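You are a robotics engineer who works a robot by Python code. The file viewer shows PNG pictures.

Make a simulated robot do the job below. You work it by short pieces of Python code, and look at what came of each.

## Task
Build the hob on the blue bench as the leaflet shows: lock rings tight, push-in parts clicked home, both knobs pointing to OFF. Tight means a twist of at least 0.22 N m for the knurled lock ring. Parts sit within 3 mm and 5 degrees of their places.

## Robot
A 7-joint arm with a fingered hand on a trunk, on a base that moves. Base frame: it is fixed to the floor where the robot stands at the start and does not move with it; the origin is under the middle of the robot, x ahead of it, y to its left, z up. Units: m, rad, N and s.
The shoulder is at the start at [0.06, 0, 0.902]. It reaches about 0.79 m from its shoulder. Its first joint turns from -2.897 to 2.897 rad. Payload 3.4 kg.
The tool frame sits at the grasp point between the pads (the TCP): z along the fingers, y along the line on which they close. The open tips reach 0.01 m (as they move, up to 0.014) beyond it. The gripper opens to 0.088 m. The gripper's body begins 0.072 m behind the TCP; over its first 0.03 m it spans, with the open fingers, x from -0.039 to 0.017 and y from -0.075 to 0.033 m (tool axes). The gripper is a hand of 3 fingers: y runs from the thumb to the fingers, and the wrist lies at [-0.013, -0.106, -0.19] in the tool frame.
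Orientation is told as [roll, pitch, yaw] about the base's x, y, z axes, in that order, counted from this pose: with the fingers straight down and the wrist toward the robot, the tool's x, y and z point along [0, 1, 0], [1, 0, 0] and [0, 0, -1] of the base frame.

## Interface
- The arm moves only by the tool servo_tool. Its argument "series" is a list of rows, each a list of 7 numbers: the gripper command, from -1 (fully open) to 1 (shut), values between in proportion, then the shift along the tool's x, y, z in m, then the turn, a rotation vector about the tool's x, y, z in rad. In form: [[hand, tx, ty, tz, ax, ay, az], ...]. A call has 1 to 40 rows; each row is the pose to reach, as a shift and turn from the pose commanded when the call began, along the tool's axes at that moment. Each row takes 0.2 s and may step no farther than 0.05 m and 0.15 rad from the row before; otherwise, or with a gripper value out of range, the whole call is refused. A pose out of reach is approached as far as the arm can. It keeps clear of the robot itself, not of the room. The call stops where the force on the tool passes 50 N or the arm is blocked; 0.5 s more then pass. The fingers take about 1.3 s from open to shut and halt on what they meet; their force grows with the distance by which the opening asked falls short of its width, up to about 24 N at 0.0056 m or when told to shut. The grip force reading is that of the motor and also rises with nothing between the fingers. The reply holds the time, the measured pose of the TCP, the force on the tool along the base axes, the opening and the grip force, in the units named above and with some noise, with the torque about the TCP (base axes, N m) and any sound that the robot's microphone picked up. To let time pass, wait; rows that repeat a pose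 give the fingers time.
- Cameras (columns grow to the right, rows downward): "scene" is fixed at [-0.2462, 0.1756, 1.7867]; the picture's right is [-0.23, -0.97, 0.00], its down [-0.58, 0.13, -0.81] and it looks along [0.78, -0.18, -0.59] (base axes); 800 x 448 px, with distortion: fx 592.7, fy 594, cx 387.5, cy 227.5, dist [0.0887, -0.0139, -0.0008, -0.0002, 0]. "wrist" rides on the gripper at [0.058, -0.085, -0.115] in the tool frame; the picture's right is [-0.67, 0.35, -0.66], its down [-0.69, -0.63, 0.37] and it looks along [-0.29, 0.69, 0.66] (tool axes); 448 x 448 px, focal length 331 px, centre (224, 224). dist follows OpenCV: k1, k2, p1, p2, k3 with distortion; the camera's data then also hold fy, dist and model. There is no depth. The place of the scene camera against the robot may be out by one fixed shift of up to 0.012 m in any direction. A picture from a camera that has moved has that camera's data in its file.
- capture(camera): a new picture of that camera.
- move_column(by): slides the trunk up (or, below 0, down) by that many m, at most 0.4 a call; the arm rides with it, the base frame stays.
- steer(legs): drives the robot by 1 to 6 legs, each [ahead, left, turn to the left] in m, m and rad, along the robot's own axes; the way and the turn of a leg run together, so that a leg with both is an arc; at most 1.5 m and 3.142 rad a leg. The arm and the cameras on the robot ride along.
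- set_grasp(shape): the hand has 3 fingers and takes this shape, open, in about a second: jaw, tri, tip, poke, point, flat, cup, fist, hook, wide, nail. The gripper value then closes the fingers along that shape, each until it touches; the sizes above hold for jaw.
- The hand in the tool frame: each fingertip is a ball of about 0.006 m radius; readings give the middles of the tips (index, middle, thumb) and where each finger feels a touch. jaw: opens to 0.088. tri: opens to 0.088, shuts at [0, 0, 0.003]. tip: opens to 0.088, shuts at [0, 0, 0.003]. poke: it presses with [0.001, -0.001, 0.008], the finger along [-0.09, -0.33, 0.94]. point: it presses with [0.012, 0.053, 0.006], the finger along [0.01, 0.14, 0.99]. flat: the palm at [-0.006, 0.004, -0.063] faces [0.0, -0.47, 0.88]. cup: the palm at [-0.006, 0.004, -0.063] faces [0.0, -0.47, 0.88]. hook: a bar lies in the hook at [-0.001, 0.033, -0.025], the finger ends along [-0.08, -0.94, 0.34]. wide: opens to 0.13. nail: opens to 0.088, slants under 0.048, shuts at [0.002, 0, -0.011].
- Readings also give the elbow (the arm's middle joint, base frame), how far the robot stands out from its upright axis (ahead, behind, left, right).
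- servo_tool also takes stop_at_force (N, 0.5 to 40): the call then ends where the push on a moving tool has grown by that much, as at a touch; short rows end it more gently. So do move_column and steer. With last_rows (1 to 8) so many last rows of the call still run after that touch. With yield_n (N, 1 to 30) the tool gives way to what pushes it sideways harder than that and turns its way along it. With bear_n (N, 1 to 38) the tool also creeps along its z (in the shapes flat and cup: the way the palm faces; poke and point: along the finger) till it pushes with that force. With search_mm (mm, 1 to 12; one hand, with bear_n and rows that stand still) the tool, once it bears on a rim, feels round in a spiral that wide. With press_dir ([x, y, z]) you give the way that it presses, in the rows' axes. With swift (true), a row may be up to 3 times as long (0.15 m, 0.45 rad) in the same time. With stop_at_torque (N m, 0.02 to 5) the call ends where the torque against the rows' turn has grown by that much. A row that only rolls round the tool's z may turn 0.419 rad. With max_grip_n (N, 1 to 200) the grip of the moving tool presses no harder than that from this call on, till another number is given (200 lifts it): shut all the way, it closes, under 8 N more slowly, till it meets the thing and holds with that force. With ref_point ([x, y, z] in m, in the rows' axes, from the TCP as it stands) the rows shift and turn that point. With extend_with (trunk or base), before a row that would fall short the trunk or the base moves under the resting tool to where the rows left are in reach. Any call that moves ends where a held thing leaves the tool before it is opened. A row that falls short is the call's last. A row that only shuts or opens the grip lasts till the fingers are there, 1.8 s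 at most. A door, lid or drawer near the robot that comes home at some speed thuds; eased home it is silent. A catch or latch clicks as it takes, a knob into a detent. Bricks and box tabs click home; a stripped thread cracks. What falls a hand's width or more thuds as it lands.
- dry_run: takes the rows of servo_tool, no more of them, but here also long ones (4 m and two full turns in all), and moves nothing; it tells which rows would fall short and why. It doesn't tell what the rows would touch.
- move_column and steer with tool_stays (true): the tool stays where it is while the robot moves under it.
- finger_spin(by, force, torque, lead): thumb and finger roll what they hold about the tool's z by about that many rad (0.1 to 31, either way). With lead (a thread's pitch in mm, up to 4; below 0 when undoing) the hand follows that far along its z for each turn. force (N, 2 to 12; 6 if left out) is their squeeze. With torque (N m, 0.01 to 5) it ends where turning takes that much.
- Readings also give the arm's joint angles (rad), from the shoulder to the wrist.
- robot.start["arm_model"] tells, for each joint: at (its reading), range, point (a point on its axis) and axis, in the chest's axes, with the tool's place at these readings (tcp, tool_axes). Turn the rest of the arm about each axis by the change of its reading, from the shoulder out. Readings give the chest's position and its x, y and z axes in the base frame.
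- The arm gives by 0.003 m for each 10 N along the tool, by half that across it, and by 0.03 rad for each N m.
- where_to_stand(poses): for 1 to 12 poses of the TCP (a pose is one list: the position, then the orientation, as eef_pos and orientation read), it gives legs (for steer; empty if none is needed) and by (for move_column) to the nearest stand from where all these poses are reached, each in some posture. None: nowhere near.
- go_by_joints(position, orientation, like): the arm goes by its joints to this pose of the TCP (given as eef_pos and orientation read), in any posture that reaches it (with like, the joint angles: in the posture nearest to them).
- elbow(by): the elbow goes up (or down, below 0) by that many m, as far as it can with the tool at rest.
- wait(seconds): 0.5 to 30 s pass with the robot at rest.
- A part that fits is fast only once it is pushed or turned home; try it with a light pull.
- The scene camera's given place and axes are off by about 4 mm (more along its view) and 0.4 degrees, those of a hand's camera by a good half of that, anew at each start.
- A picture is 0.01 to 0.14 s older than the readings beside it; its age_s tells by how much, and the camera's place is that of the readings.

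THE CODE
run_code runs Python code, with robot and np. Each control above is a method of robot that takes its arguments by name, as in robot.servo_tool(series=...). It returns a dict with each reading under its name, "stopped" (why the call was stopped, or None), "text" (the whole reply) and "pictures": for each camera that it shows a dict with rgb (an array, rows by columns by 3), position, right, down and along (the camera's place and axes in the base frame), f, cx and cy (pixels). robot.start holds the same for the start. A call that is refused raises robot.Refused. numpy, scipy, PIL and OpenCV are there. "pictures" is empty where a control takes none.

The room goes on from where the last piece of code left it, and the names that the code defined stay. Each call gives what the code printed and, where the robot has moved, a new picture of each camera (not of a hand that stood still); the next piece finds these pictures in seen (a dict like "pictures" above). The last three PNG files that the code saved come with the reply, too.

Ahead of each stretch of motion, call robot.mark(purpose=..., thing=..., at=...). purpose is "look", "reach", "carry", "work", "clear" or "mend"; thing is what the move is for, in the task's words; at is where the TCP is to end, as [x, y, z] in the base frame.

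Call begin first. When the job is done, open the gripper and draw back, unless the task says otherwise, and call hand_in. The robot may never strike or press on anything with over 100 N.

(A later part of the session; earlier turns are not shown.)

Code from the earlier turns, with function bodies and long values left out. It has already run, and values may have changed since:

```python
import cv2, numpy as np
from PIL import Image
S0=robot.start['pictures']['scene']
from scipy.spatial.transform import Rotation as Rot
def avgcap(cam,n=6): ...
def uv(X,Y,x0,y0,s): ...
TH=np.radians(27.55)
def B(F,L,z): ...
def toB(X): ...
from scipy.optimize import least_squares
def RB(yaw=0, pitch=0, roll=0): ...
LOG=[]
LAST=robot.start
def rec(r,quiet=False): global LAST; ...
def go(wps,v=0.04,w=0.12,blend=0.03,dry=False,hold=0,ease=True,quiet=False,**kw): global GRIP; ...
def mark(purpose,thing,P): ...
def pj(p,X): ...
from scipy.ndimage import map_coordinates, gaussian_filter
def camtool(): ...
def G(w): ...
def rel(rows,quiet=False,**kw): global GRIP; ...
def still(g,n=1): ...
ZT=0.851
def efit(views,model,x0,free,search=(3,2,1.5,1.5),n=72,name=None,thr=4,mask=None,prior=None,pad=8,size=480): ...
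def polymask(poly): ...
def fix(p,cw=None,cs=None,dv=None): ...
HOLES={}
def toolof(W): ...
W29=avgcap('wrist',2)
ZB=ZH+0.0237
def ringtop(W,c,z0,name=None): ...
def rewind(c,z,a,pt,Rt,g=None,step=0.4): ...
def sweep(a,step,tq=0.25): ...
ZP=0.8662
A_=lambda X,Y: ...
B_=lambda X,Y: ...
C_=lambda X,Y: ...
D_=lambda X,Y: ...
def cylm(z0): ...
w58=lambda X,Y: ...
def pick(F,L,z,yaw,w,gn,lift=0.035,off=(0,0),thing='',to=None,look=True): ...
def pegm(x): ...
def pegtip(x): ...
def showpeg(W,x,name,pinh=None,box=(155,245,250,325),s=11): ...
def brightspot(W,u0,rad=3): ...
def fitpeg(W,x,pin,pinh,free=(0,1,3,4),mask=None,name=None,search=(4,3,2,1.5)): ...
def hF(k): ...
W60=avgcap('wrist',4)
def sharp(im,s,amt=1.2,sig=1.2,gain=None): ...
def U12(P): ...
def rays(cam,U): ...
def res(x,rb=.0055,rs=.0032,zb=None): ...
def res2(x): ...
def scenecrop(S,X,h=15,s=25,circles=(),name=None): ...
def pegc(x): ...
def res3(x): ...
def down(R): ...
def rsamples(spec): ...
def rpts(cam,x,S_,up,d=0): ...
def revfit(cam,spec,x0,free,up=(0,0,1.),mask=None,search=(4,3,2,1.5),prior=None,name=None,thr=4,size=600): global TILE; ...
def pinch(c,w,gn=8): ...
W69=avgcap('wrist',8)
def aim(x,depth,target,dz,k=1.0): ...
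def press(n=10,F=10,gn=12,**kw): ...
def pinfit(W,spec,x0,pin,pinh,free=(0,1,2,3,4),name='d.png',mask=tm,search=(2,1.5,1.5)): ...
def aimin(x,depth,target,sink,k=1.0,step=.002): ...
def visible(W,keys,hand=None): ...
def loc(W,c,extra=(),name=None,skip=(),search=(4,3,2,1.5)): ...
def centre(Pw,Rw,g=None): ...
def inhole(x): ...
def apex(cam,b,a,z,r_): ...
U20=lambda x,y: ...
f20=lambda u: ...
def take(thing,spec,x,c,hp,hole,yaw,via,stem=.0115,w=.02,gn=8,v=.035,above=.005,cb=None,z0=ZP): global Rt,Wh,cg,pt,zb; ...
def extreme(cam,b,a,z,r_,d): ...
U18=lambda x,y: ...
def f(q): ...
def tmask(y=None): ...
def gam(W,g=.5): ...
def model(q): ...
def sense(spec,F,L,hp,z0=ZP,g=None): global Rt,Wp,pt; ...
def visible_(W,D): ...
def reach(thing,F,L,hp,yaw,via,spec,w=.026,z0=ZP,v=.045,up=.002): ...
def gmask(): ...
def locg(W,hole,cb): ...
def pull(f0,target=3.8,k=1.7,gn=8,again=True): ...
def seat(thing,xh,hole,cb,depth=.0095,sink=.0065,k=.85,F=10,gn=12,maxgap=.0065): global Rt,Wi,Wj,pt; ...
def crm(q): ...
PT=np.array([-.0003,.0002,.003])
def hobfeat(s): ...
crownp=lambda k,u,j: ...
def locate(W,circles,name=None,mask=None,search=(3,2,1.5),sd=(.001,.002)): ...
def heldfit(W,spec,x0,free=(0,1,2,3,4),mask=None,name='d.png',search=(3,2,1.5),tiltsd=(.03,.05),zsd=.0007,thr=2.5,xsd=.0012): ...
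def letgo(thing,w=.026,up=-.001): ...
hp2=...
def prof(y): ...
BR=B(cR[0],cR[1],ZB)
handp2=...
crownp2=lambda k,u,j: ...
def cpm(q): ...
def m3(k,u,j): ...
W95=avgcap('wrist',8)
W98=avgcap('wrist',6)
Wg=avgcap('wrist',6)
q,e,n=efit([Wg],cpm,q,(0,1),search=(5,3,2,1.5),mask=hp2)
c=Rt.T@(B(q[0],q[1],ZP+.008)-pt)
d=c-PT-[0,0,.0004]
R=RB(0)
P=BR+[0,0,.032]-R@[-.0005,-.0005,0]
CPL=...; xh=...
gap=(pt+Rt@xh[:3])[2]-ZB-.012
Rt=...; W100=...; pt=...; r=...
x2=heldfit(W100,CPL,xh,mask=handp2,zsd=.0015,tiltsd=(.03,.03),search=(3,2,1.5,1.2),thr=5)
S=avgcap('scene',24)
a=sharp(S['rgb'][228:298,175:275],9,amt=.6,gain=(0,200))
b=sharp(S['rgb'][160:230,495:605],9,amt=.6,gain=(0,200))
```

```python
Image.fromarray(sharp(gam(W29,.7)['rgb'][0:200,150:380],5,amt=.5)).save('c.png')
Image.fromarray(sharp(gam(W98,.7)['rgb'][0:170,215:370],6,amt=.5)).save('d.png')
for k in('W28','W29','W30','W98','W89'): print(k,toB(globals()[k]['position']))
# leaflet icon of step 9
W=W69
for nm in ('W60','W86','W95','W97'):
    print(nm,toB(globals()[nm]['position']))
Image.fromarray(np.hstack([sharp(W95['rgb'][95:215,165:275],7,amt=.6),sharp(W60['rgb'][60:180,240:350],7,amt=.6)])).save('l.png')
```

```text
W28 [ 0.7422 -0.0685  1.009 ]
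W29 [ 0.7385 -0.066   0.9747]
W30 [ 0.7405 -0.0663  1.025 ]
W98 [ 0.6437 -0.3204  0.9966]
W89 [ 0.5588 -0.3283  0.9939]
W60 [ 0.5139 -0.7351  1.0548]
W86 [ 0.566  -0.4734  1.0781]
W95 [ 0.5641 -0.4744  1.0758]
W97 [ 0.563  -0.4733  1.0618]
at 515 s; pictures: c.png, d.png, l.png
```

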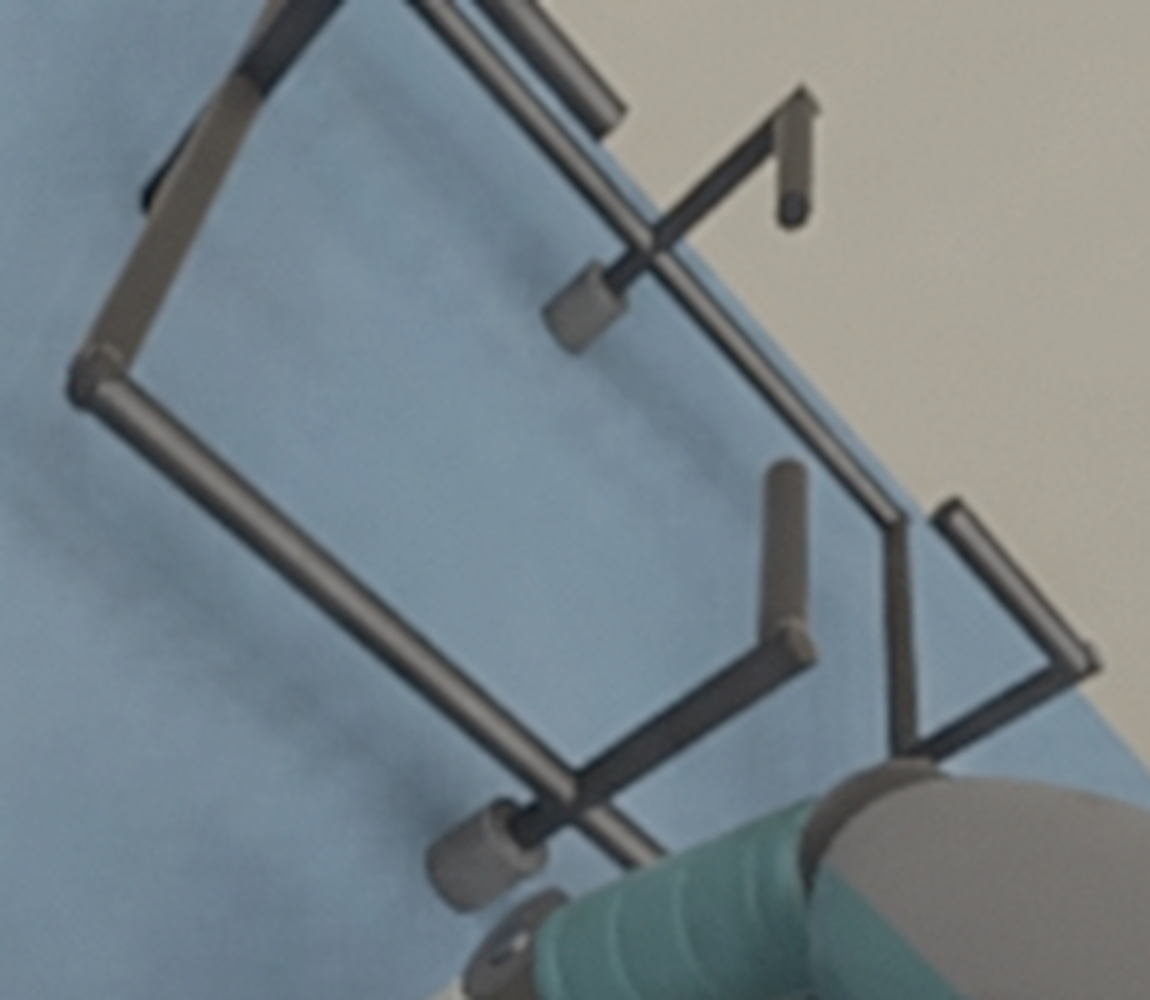

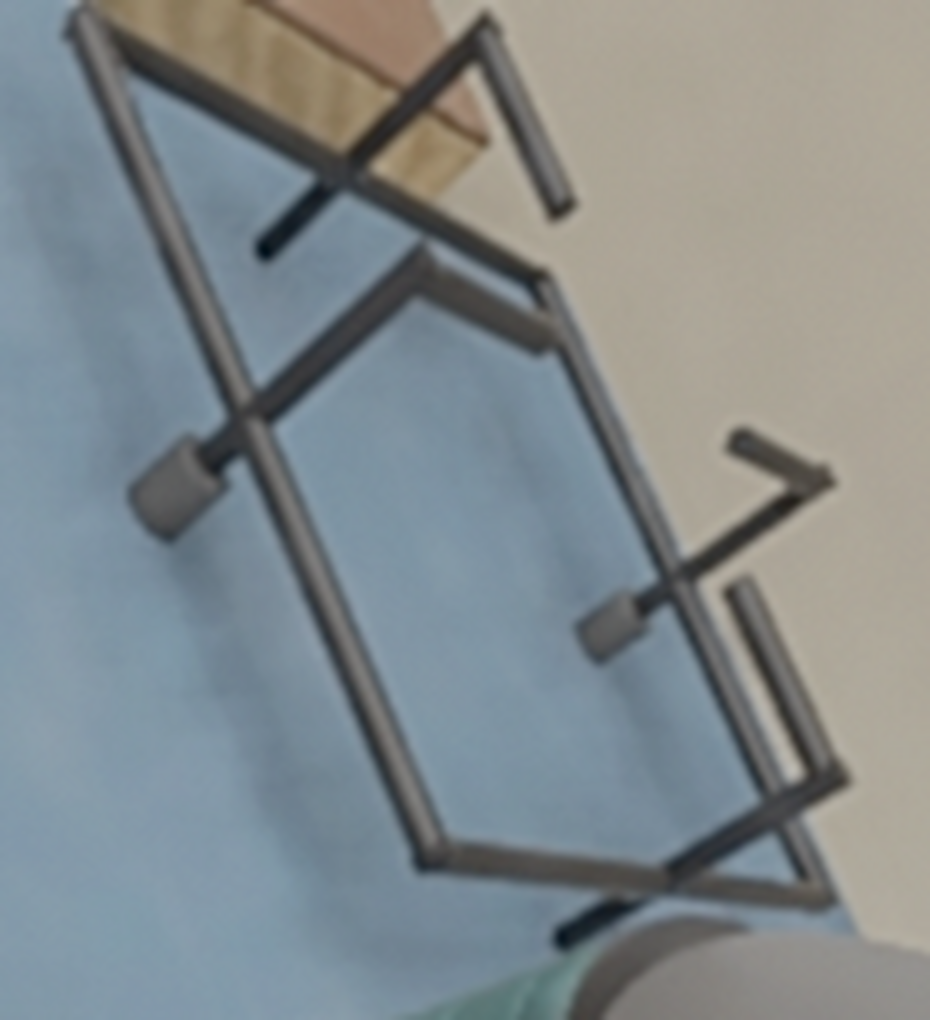

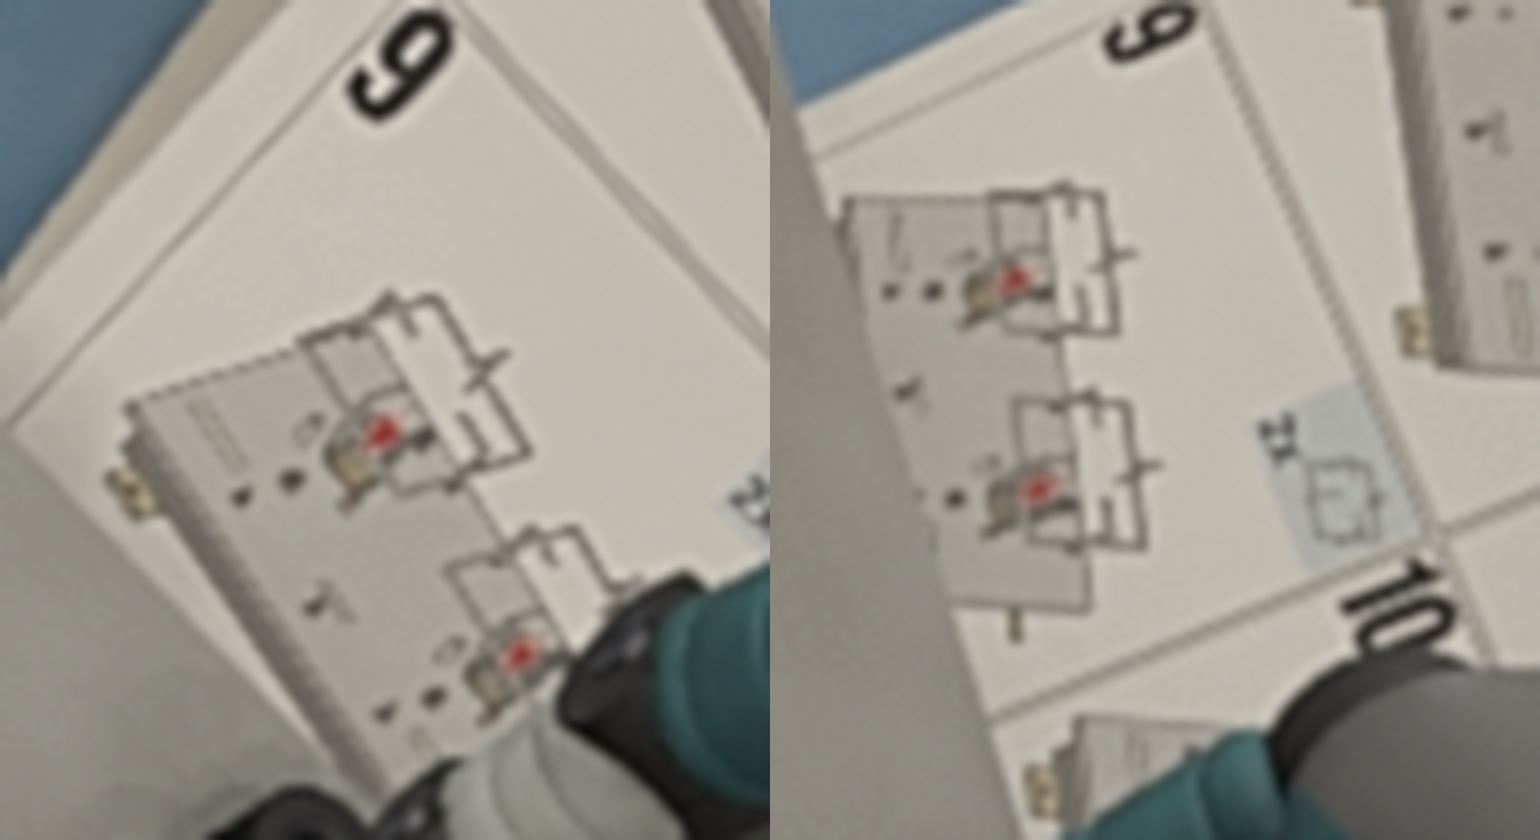

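```python
c5=lambda x,y:uv(x,y,150,0,5);d6=lambda x,y:uv(x,y,215,0,6)
O29={'cNL':(97,378),'xN':(572,797),'tN':(790,648),'pN':(785,475),'gtN':(517,835),'gbN':(462,875),'xF':(650,252),'tF':(797,105),'pF':(792,208),'gtF':(608,285),'gbF':(563,330),'cFR':(893,520),'xR':(905,755),'tR':(1085,665),'pR':(950,515),'xL':(250,85),'fL':(152,198),'pL':(610,120)}
O98={'cNL':(88,25),'xN':(250,418),'tN':(420,270),'pN':(548,335),'gtN':(205,465),'gbN':(152,512),'cNR':(432,855),'xR':(665,880),'fR':(565,938),'tR':(830,773),'pR':(740,588),'cFR':(822,895),'xF':(678,580),'tF':(820,478),'pF':(738,440),'gtF':(637,612),'gbF':(590,645),'cFL':(545,283),'xL':(345,175),'fL':(265,248),'tL':(482,32),'pL':(563,208)}
D={'N':np.array([-1,0]),'F':np.array([1,0]),'L':np.array([0,1]),'R':np.array([0,-1])}
def keyp(k,q):
    F,L,yw,a,zf,zt,ri,z0,zg,zgb=q[:10]
    if k[0]=='c': p,z=(D[k[1]]+D[k[2]])*a,zf
    elif k[0]=='x': p,z=D[k[1]]*a,zf
    elif k[0]=='t': p,z=D[k[1]]*a,zt
    elif k[0]=='p': p,z=D[k[1]]*ri,zt
    elif k[0]=='f': p,z=D[k[1]]*a,z0
    elif k[:2]=='gt': p,z=D[k[2]]*a,zg
    else: p,z=D[k[2]]*a,zgb
    c,s=np.cos(yw),np.sin(yw);return B(F+c*p[0]-s*p[1],L+s*p[0]+c*p[1],z)
c29,c98=fix(W29),fix(W98)
def f(q):
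    return np.concatenate([pj(c29,keyp(k,q))[0]-c5(*v) for k,v in O29.items()]+[pj(c98,keyp(k,q))[0]+q[10:12]-d6(*v) for k,v in O98.items()]+[q[10:12]*.5])
s=least_squares(f,[.968,-.16,0,.072,.871,.90,.037,.851,.862,.851,0,0],loss='soft_l1');qp=s.x;print(qp,np.abs(s.fun).mean())
X=keyp('gtN',qp);dist=np.linalg.norm(X-c29['position']);print('mm per px',dist/331*1000,'sleeve',np.hypot(545-497,870-800)/5*dist/331,'wire',38/5*dist/331)
```

```text
[ 0.9678 -0.1579  0.      0.0716  0.8708  0.9018  0.0365  0.8514  0.8609  0.8499  1.0828  0.9311] 0.4506045111885201
mm per px 0.6416726253241675 sleeve 0.010892570005803607 wire 0.004876711952463673
at 515 s; pictures: none, as the robot has not moved
```

```python
import inspect
print(LAST['text'] if 'text' in LAST else LAST)
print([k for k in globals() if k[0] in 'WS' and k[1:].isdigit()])
S=avgcap('scene',8)
Image.fromarray(sharp(S['rgb'],2)).save('a.png')
Wn=avgcap('wrist',4)
Image.fromarray(sharp(Wn['rgb'],2)).save('b.png')
print(HOLES)
```

```text
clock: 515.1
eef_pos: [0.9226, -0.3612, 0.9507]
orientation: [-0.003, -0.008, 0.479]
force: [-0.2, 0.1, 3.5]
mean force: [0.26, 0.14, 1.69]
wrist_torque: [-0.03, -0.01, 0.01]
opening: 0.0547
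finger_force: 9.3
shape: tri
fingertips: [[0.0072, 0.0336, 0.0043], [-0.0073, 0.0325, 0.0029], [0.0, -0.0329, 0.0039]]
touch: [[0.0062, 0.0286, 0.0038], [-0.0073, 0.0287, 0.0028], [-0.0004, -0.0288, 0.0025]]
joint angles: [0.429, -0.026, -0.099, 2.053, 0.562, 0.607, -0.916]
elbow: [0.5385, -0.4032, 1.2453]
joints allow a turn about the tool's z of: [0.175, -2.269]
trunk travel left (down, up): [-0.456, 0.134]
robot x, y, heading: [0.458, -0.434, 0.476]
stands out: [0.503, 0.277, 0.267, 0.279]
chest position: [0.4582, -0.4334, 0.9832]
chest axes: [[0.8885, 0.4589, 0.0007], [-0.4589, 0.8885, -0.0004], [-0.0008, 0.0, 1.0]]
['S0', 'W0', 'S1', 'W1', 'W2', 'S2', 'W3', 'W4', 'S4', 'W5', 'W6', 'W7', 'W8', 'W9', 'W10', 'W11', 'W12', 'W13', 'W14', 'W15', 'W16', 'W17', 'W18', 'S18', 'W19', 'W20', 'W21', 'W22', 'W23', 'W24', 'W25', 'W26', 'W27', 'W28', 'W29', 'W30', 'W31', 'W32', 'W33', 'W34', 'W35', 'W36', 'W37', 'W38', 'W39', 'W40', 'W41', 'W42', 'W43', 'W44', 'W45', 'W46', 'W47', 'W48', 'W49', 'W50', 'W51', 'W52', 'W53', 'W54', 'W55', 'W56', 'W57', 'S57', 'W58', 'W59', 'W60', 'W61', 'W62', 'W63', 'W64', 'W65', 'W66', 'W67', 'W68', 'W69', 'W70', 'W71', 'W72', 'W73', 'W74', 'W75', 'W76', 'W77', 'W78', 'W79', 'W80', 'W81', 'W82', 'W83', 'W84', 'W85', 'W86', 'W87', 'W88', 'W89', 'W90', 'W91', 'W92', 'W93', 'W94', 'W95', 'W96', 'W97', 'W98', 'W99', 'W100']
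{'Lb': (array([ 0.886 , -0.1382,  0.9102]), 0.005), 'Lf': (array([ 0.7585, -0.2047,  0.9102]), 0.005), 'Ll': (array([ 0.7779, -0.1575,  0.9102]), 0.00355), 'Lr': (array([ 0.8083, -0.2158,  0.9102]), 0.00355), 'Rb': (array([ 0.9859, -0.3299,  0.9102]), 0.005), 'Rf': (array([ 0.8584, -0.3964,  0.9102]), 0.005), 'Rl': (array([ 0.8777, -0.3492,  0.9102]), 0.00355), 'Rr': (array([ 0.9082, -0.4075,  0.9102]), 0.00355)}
at 515 s; pictures: a.png, b.png
```

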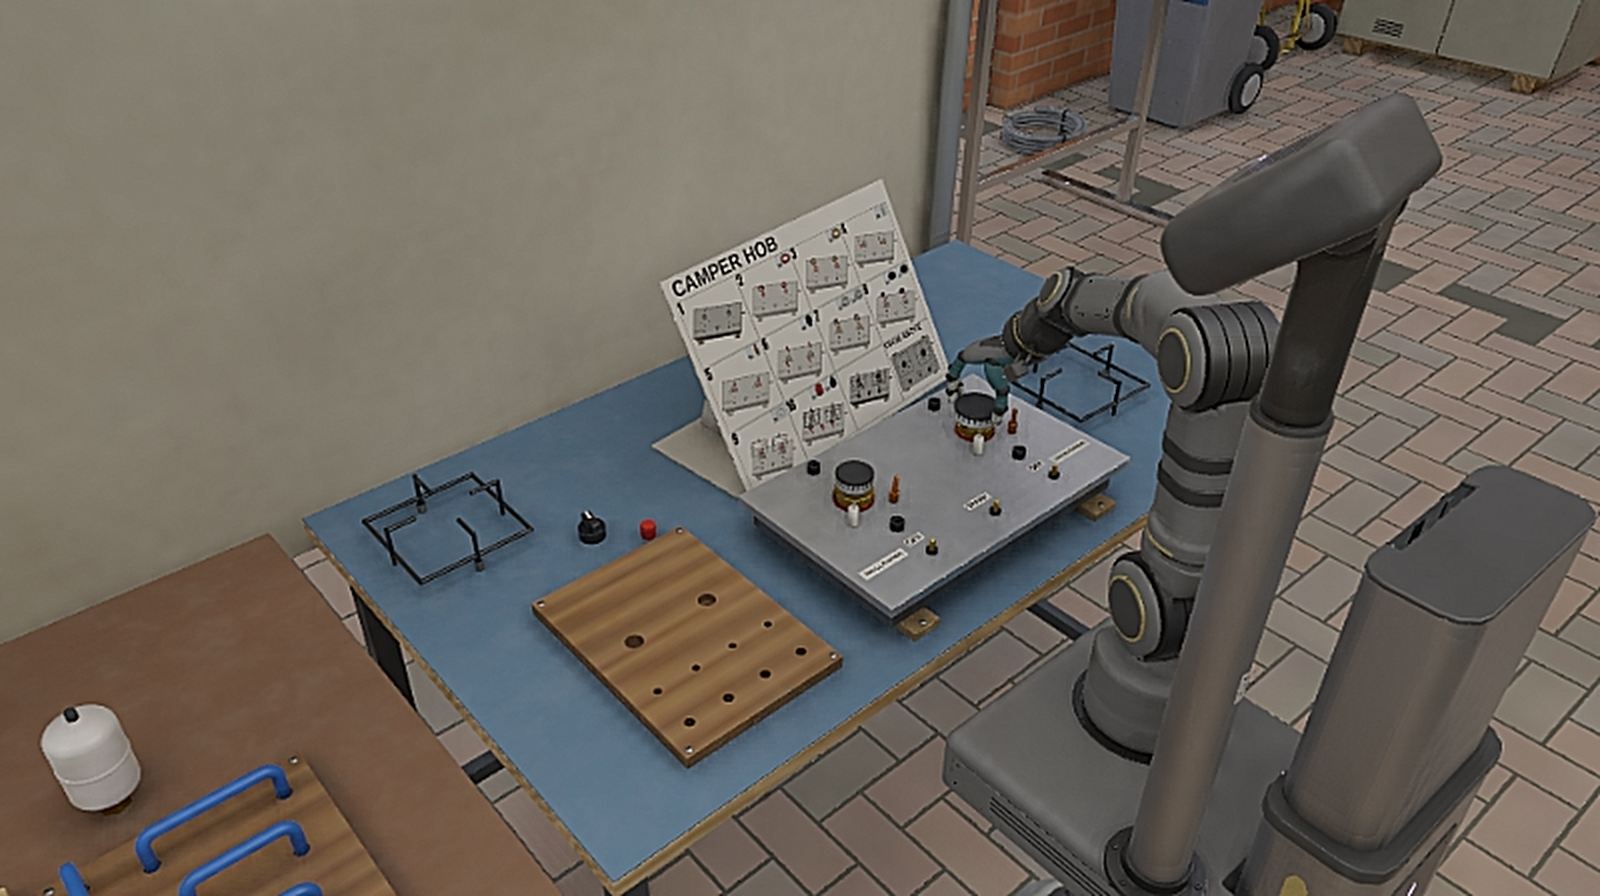

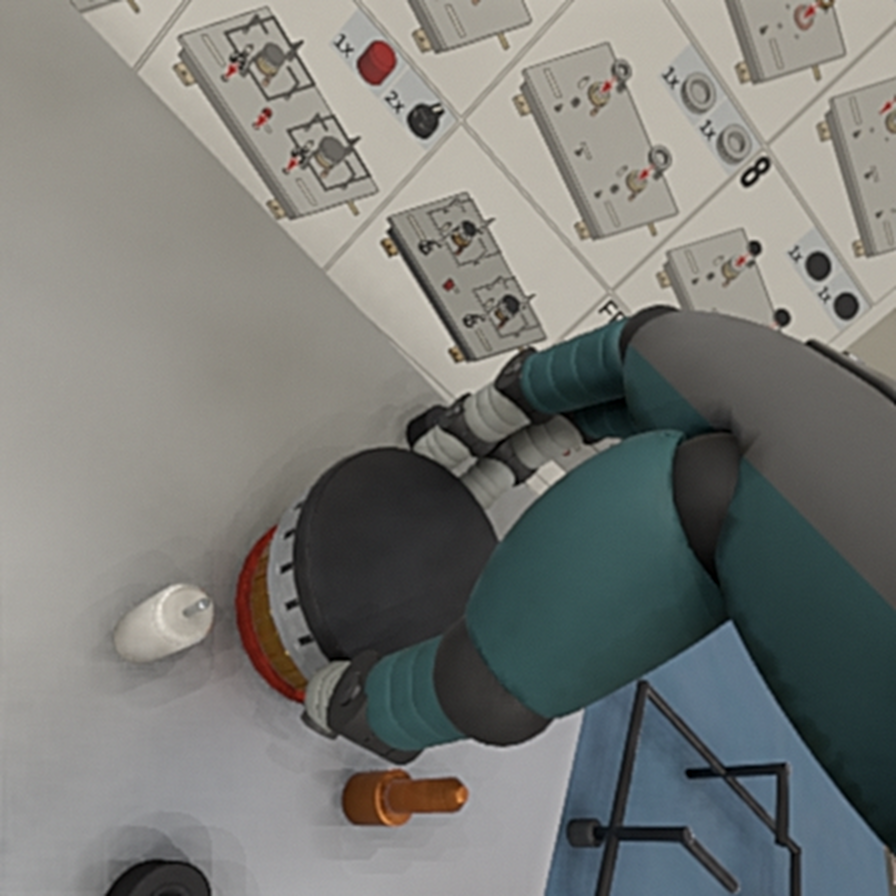

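```python
PS=dict(a=.0716,zf=.0197,zt=.0505,ri=.0365,r=.00245)
def psegs(P=None,z0=.011):
    P=P or PS;a,zf,zt,ri=P['a'],P['zf'],P['zt'],P['ri'];S_={}
    for k,d in D.items():
        d=np.array([d[0],d[1],0.]);t=np.array([-d[1],d[0],0.]);z=np.array([0,0,1.])
        S_['f'+k+'1']=(d*a+z*zf+t*.006,d*a+z*zf+t*(a-.006));S_['f'+k+'2']=(d*a+z*zf-t*.006,d*a+z*zf-t*(a-.006))
        S_['p'+k]=(d*a+z*(zf+.005),d*a+z*(zt-.004));S_['l'+k]=(d*a+z*(z0 if k in 'NF' else .001),d*a+z*(zf-.004))
        S_['t'+k]=(d*(a-.004)+z*zt,d*(ri+.001)+z*zt)
    return S_
def ppose(x,Rb):
    return Rot.from_rotvec(x[3:6]).as_matrix()@Rb
def wirefit(cams,x0,Rb,free,masks=None,search=(8,4,2.5,2),name=None,prior=None,thr=8,P=None,z0=.011,skip=(),zoom=2,wts=None):
    """x=(origin xyz, small rotvec); Rb= local->frame; dark wires"""
    cams=[fix(c) for c in cams];x=np.array(x0,float);free=list(free);S_=psegs(P,z0);r=(P or PS)['r']
    ims=[gaussian_filter(c['rgb'].astype(float).mean(2),.5) for c in cams]
    A=[];Tn=[];nm=[]
    for k,(a,b) in S_.items():
        if k in skip: continue
        n=max(2,int(np.linalg.norm(b-a)/.003))
        for t in np.linspace(0,1,n): A.append(a+(b-a)*t);Tn.append((b-a)/np.linalg.norm(b-a));nm.append(k)
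    A=np.array(A);Tn=np.array(Tn)
    for sr in search:
        M=[]
        for ci,c in enumerate(cams):
            R=ppose(x,Rb);X=x[:3]+A@R.T;U=pj(c,X);T=pj(c,X+1e-4*Tn@R.T)-U;T/=np.linalg.norm(T,axis=1)[:,None];N=np.c_[-T[:,1],T[:,0]]
            dep=(X-c['position'])@np.array(c['along']);I=[];Q=[]
            src=sr*(.4 if 'dist' in c else 1)+(.6 if 'dist' in c else 0)
            for i in range(len(U)):
                H,W_=ims[ci].shape
                if dep[i]<.03 or not(3<U[i,0]<W_-4 and 3<U[i,1]<H-4): continue
                if masks and masks[ci] and masks[ci](0,U[i],0): continue
                v=(X[i]-c['position']);n3=np.cross(v,R@Tn[i]);n3/=np.linalg.norm(n3);hw=abs((pj(c,X[i]+n3*r)[0]-U[i])@N[i])
                ss=np.arange(-src,src+.01,.1);f=lambda o:map_coordinates(ims[ci],(U[i]+(ss+o)[:,None]*N[i])[:,::-1].T,order=1,mode='nearest')
                e=min(.9,hw*.8);g1=f(-hw-e)-f(-hw+e);g2=f(hw+e)-f(hw-e);g=gaussian_filter(g1+g2,3,mode='nearest');b=np.argmax(g)
                if 0<b<len(ss)-1 and min(g1[b],g2[b])>thr*.5 and g[b]>2*thr: I.append(i);Q.append(U[i]+ss[b]*N[i])
            M.append((np.array(I,int),np.array(Q).reshape(-1,2),N[np.array(I,int)]))
        def f(y):
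            xx=x.copy();xx[free]=y;R=ppose(xx,Rb)
            res=[((pj(c,xx[:3]+A[I]@R.T)-Q)*N).sum(1)*(1 if wts is None else wts[ci]) for ci,(c,(I,Q,N)) in enumerate(zip(cams,M)) if len(I)]
            if prior: res.append(np.atleast_1d(prior(xx)))
            return np.concatenate(res)
        sol=least_squares(f,x[free],loss='cauchy',f_scale=.6,x_scale='jac');x[free]=sol.x
    if name:
        tiles=[]
        for c,(I,Q,N) in zip(cams,M):
            U=pj(c,x[:3]+A@ppose(x,Rb).T);H,W_=c['rgb'].shape[:2];ok=(U[:,0]>0)&(U[:,0]<W_)&(U[:,1]>0)&(U[:,1]<H)
            cc=(U[ok].min(0)+U[ok].max(0))/2;h=int((U[ok].max(0)-U[ok].min(0)).max()/2+10);size=int(450*zoom);s=size/(2*h+1);x0_,y0_=int(cc[0])-h,int(cc[1])-h
            t=cv2.resize(cv2.copyMakeBorder(c['rgb'],300,300,300,300,0)[y0_+300:y0_+301+2*h,x0_+300:x0_+301+2*h],(size,size),interpolation=cv2.INTER_CUBIC);t=np.clip(t*1.3,0,255).astype(np.uint8)
            for i,u in enumerate(U):
                if ok[i]: cv2.circle(t,(int((u[0]-x0_+.5)*s),int((u[1]-y0_+.5)*s)),2,(0,255,0) if i in I else (255,0,0),-1)
            tiles.append(t)
        Image.fromarray(np.hstack(tiles)).save(name)
    return x,round(float(np.median(np.abs(sol.fun))),2),[len(m[0]) for m in M]
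def RZ(yaw): return Rot.from_euler('z',TH+np.radians(yaw)).as_matrix()
W101=avgcap('wrist',8)
x0=np.r_[B(.675,-.995,ZT),0,0,0]
xs,e,n=wirefit([S0],x0,RZ(-93),(0,1,5),name='a.png');print(toB(xs[:3]),np.degrees(xs[5]),e,n)
pt,Rt=toolof(W101)
mk=lambda k,u,j: not(u[0]>272 and u[1]>335 and (u[1]-335)>(u[0]-380)*1.3)
xw,e,n=wirefit([W101],xs,RZ(-93),(0,1,5),masks=[mk],name='b.png',search=(12,8,4,2));print(toB(xw[:3]),np.degrees(xw[5]),e,n)
```

```text
[ 0.6761 -0.9952  0.851 ] 0.29610701305644793 0.1 [216]
[ 0.6768 -0.9947  0.851 ] 0.24492423770535782 0.1 [101]
at 515 s; pictures: a.png, b.png
```

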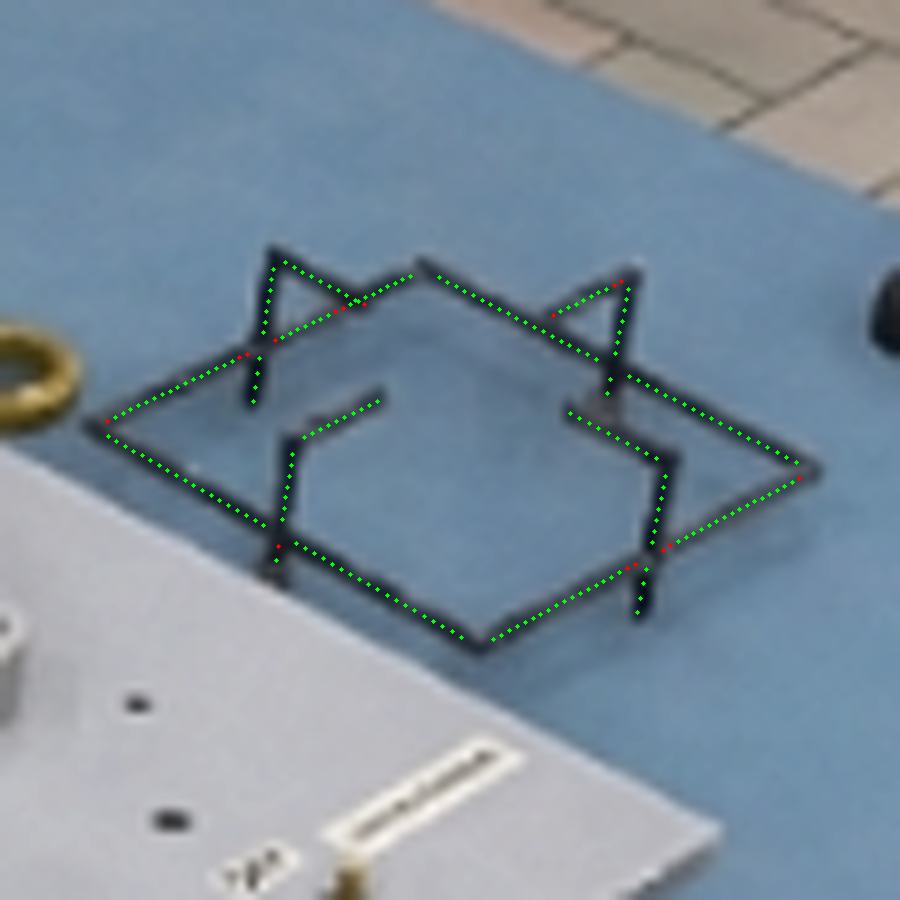

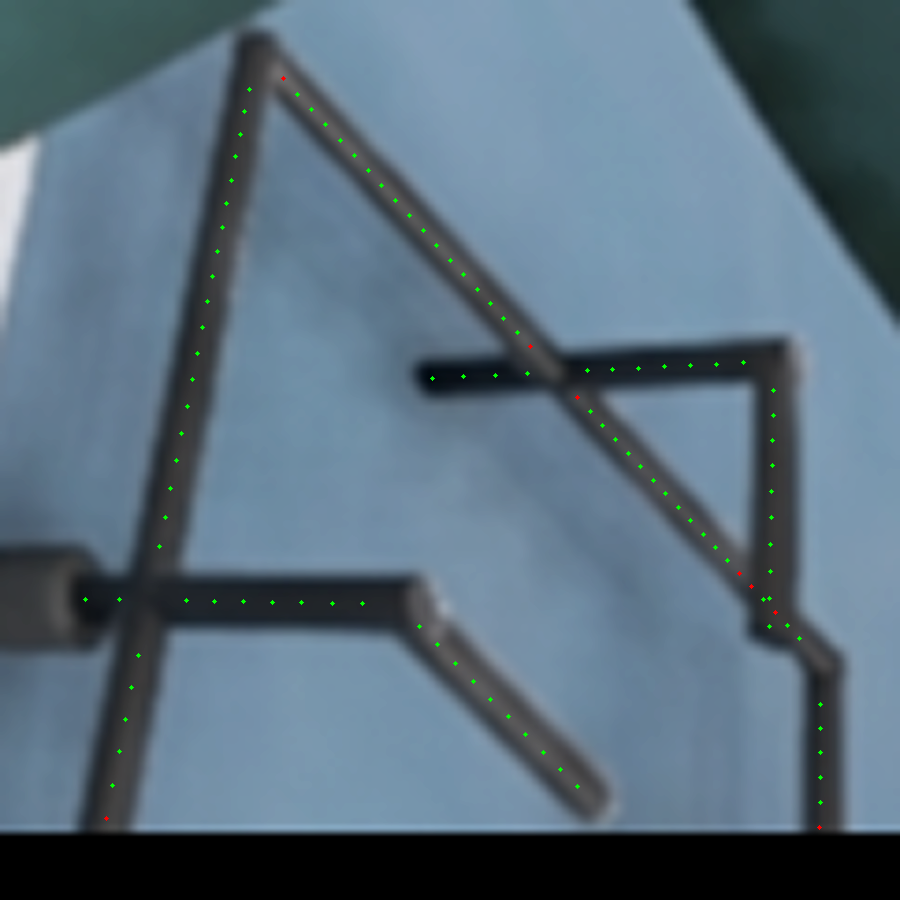

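```python
def longrows(poses,g=0.):
    p,R=camtool();rows=[]
    for P,Rw in poses: rows.append([g]+list(map(float,R.T@(P-p)))+list(map(float,Rot.from_matrix(R.T@Rw).as_rotvec())))
    return rows
p,R=camtool()
c2=np.array([.6765,-.995])
for nm,yaw,off in [('left prong, thumb outside',-92.7,+1),('right prong, thumb outside',87.3,-1),('left prong, thumb inside',87.3,+1)]:
    Pg=B(c2[0]+off*.055*np.sin(np.radians(2.7)),c2[1]+off*.055,.903)
    rows=longrows([(p+[0,0,.05],R),(Pg+[0,0,.08],RB(yaw,-7)),(Pg,RB(yaw,-7)),(Pg+[0,0,.13],RB(yaw,-7)),(B(.595,-.7485,1.03),RB(0,-7)),(B(.595,-.7485,.962),RB(0,-7))])
    print(nm,robot.dry_run(series=rows)['text'])
```

```text
left prong, thumb outside every row is in reach
fingertips at the last pose, as now bent (base frame): [[0.899, -0.367, 0.96], [0.905, -0.38, 0.961], [0.844, -0.404, 0.953]]
right prong, thumb outside would fall short: row 2, 3, 4, 5 (row 2: the arm is stretched; short by 0.128 m and 0.646 rad; another posture of the arm reaches the last pose; with extend_with the robot looks for a place from which the rows are in reach)
fingertips at the last pose, as now bent (base frame): [[0.899, -0.367, 0.96], [0.905, -0.38, 0.961], [0.844, -0.404, 0.953]]
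left prong, thumb inside would fall short: row 2, 3, 4, 5 (row 2: joint 6 at its end (1 is at the shoulder); short by 0.054 m and 0.419 rad; another posture of the arm reaches the last pose; with extend_with the robot looks for a place from which the rows are in reach)
fingertips at the last pose, as now bent (base frame): [[0.899, -0.367, 0.96], [0.905, -0.38, 0.961], [0.844, -0.404, 0.953]]
at 515 s; pictures: scene, wrist
```

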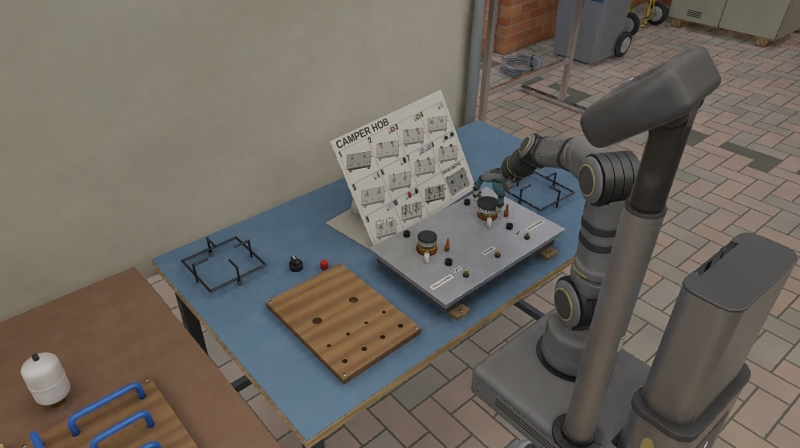

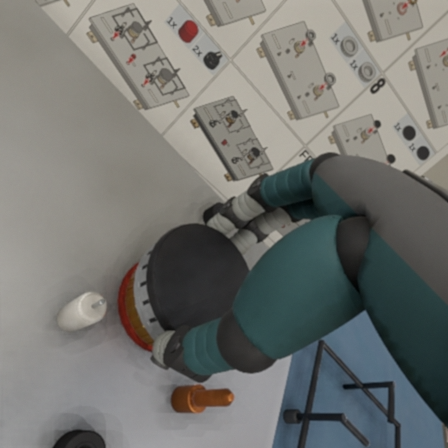

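```python
p,R=camtool()
def plocal(x,Rb,v): return x[:3]+ppose(x,Rb)@np.array(v,float)
X2=np.r_[B(.6765,-.995,ZT),0,0,0];RB2=RZ(-92.7)
Pg=plocal(X2,RB2,[-.0553,0,.048])
mark('clear','large cap',p+[0,0,.06])
r=rel([[1,0,0,-.0015,0,0,0],[G(.07),0,0,-.0015,0,0,0]],quiet=True)
print(r['opening'],r['force'])
mark('reach','pan support',Pg)
r=go([(p+[0,0,.065],R,G(.072)),(Pg+[0,0,.11],RB(-85,-6),-1),(Pg+[0,0,.075],RB(-92.7,-6))],v=.04,w=.13,blend=.02)
r=rec(robot.set_grasp(shape='tip'));GRIP=-1
W102=avgcap('wrist',6)
for l in LOG:
    if l.get('shape')=='tip' and l['opening']>.03: print(l['opening'],l['fingertips'])
```

```text
0.0705 [-0.1, -0.5, 0.2]
t 520.0 stop None | FLz [ 0.6785 -0.9393  0.973 ] rpy [ -0.1  -6.  -92.7] | f [0.1 0.2 0.7] tq [-0.01, 0.01, 0.02] | open 0.0874 gf 0.0 | q [ 0.34  0.49 -0.22  1.34 -0.66  1.04  1.37]
   > joints allow a turn about the tool's z of: [0.698, -2.443]
t 520.9 stop None | FLz [ 0.6785 -0.9392  0.9732] rpy [ -0.1  -6.  -92.6] | f [-0.2  0.5 -0.1] tq [0.02, 0.03, 0.02] | open 0.0857 gf 0.2 | q [ 0.34  0.49 -0.22  1.34 -0.66  1.04  1.36]
0.087 [[0.0, 0.0492, 0.0015], [-0.007, -0.0018, -0.0342], [-0.0008, -0.0504, 0.0012]]
0.0565 [[0.0001, 0.0315, 0.0036], [-0.0074, -0.0031, -0.0398], [-0.0001, -0.0346, 0.0033]]
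0.049 [[0.0005, 0.031, 0.0024], [-0.0074, -0.0031, -0.0398], [-0.0003, -0.0313, 0.0018]]
0.0825 [[-0.0006, 0.0478, 0.0016], [-0.007, -0.0027, -0.0359], [-0.0004, -0.0496, 0.0018]]
0.0314 [[0.0001, 0.0204, 0.0026], [-0.0068, -0.0032, -0.0403], [-0.0004, -0.022, 0.0022]]
0.0797 [[-0.0001, 0.0472, 0.003], [-0.0073, -0.0026, -0.0403], [0.0002, -0.05, 0.0012]]
0.0857 [[0.0023, 0.0472, 0.0024], [-0.0083, -0.0035, -0.0358], [0.0006, -0.0502, 0.0008]]
at 521 s; pictures: scene, wrist
```

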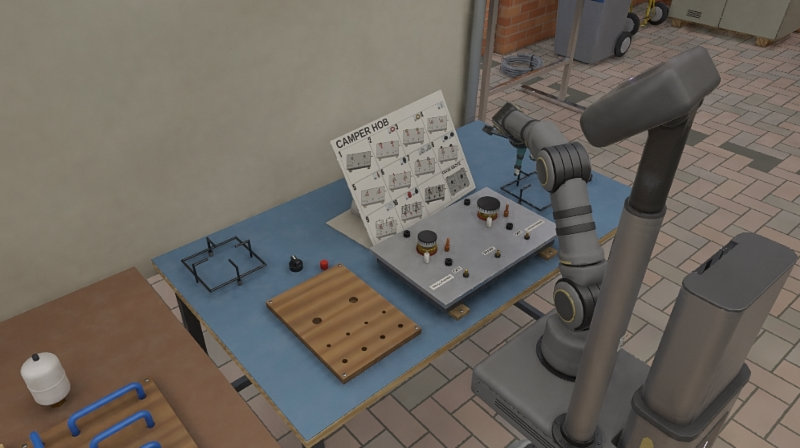

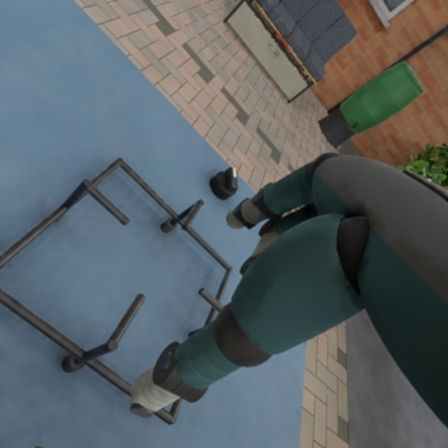

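```python
hp_=polymask([(125,415),(135,375),(165,340),(205,320),(245,270),(225,215),(300,150),(448,150),(448,448),(330,320),(200,405),(150,425)])
xw,e,n=wirefit([W102],X2,RB2,range(6),masks=[hp_],name='b.png',search=(10,6,3,2));print(toB(xw[:3]),np.degrees(toB(xw[3:6])),e,n)
Image.fromarray(sharp(W102['rgb'][270:400,40:170],7,gain=(0,190))).save('a.png')
Image.fromarray(sharp(W102['rgb'][155:255,150:250],9,gain=(0,190))).save('c.png')
```

```text
[ 0.6784 -0.9957  0.8522] [-0.0644 -0.2303  0.034 ] 0.12 [158]
at 521 s; pictures: b.png, a.png, c.png
```

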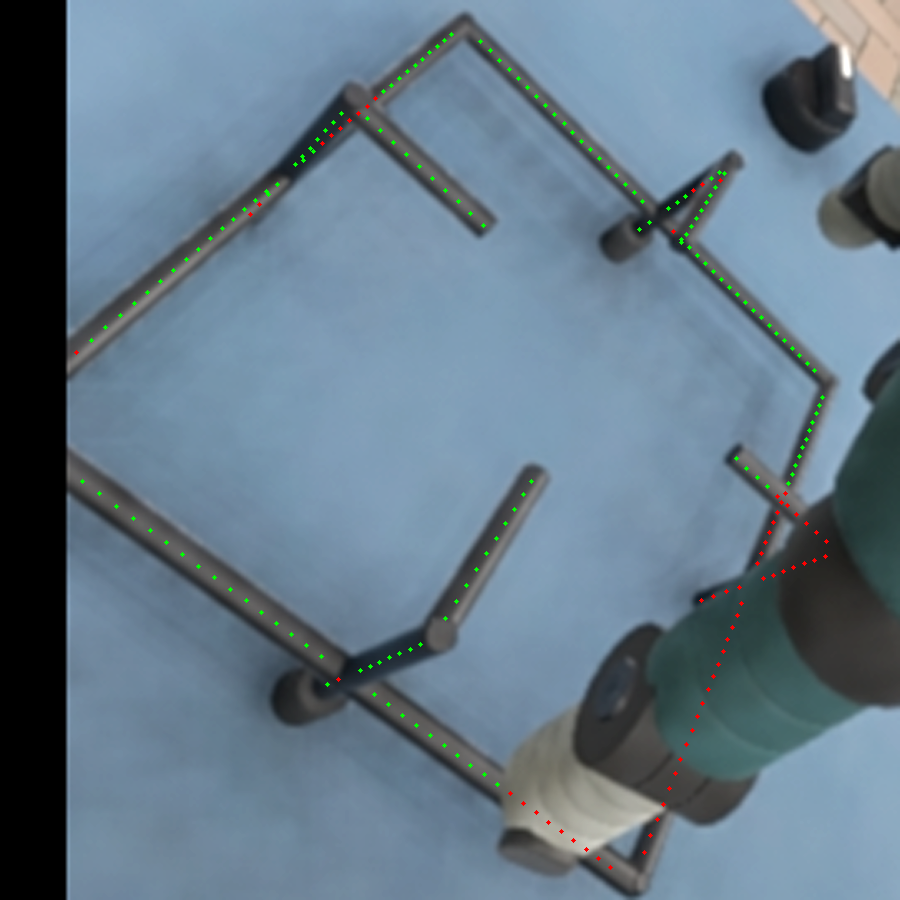

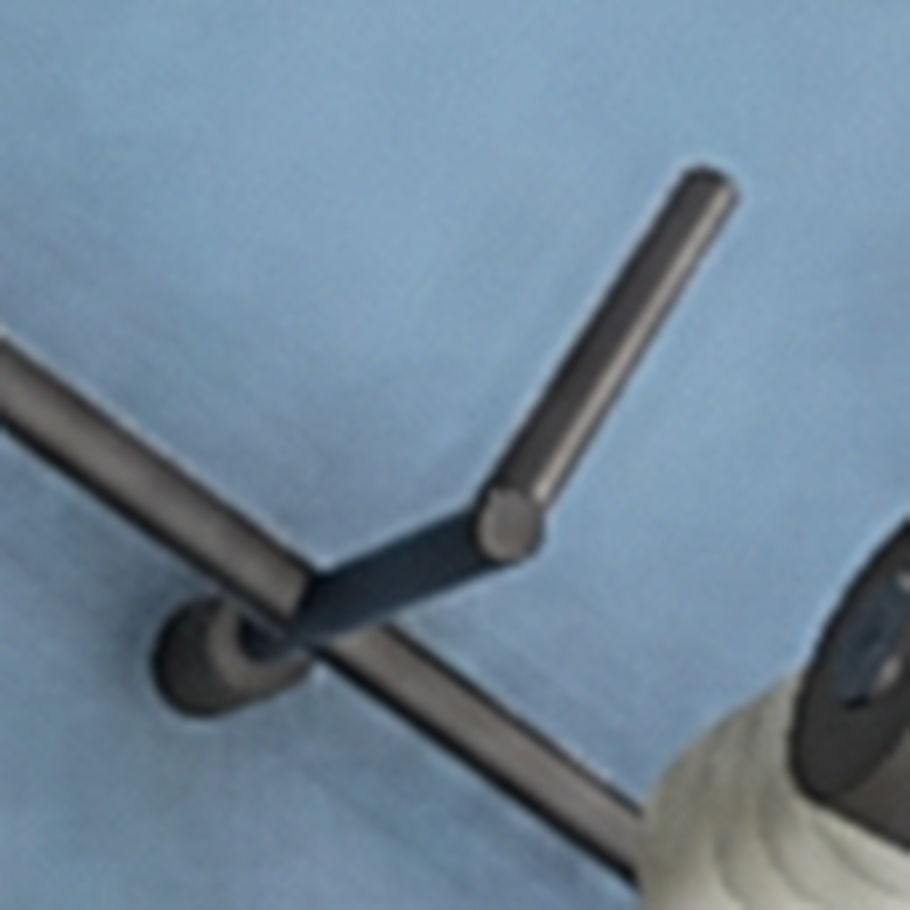

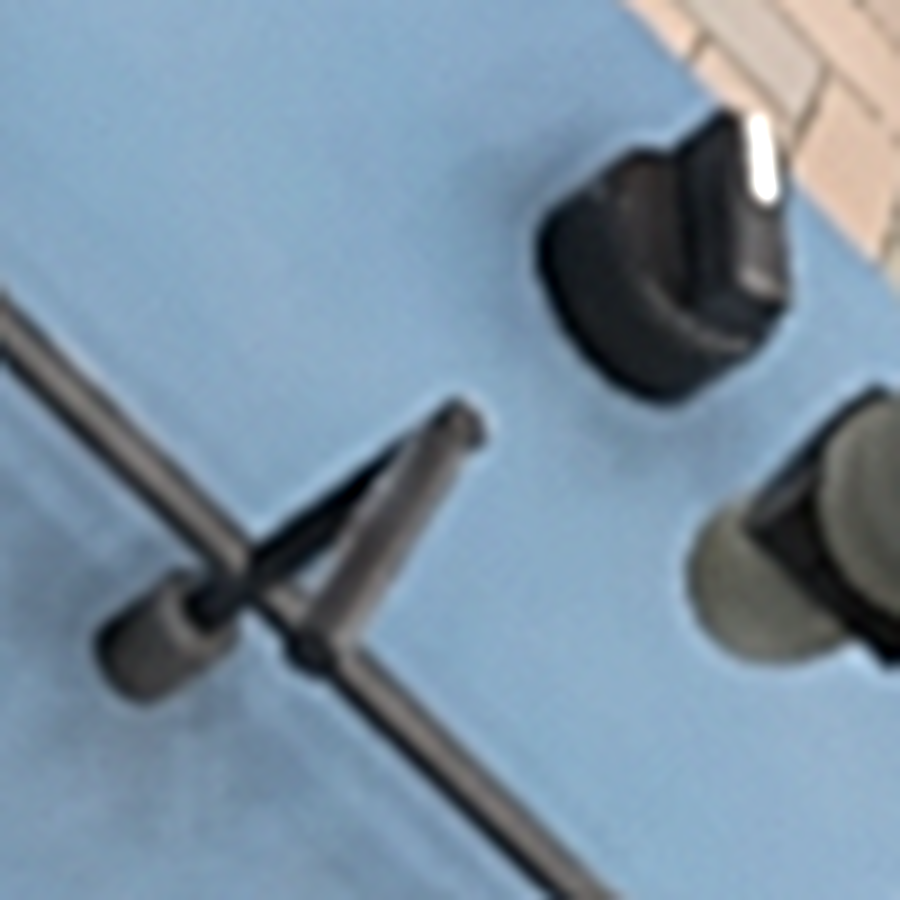

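```python
PCp=np.array([.0001,-.0006,.003])
X2=xw.copy();X2[3:5]=0
mid=plocal(X2,RB2,[-.055,0,.0477]);Rg=RB(-92.7,-6);Pg=mid-Rg@PCp
mark('reach','pan support',Pg)
r=go([(Pg+[0,0,.03],Rg,G(.054)),(Pg+[0,0,.001],Rg)],v=.025,blend=.01,hold=1)
W103=avgcap('wrist',6);print(r['fingertips'])
pt,Rt=toolof(W103)
Image.fromarray(sharp(W103['rgb'],2)).save('a.png')
```

```text
t 522.6 stop None | FLz [ 0.6797 -0.9409  0.9031] rpy [ -0.1  -6.  -92.6] | f [-0.7  0.6  0. ] tq [-0.01, 0.02, 0.01] | open 0.0551 gf 0.1 | q [ 0.31  0.58 -0.25  1.46 -0.7   0.89  1.51]
   > joints allow a turn about the tool's z of: [0.873, -2.618]
[[0.0005, 0.0329, 0.0044], [-0.0075, -0.0023, -0.0407], [0.0003, -0.0334, 0.0033]]
at 523 s; pictures: scene, wrist, a.png
```

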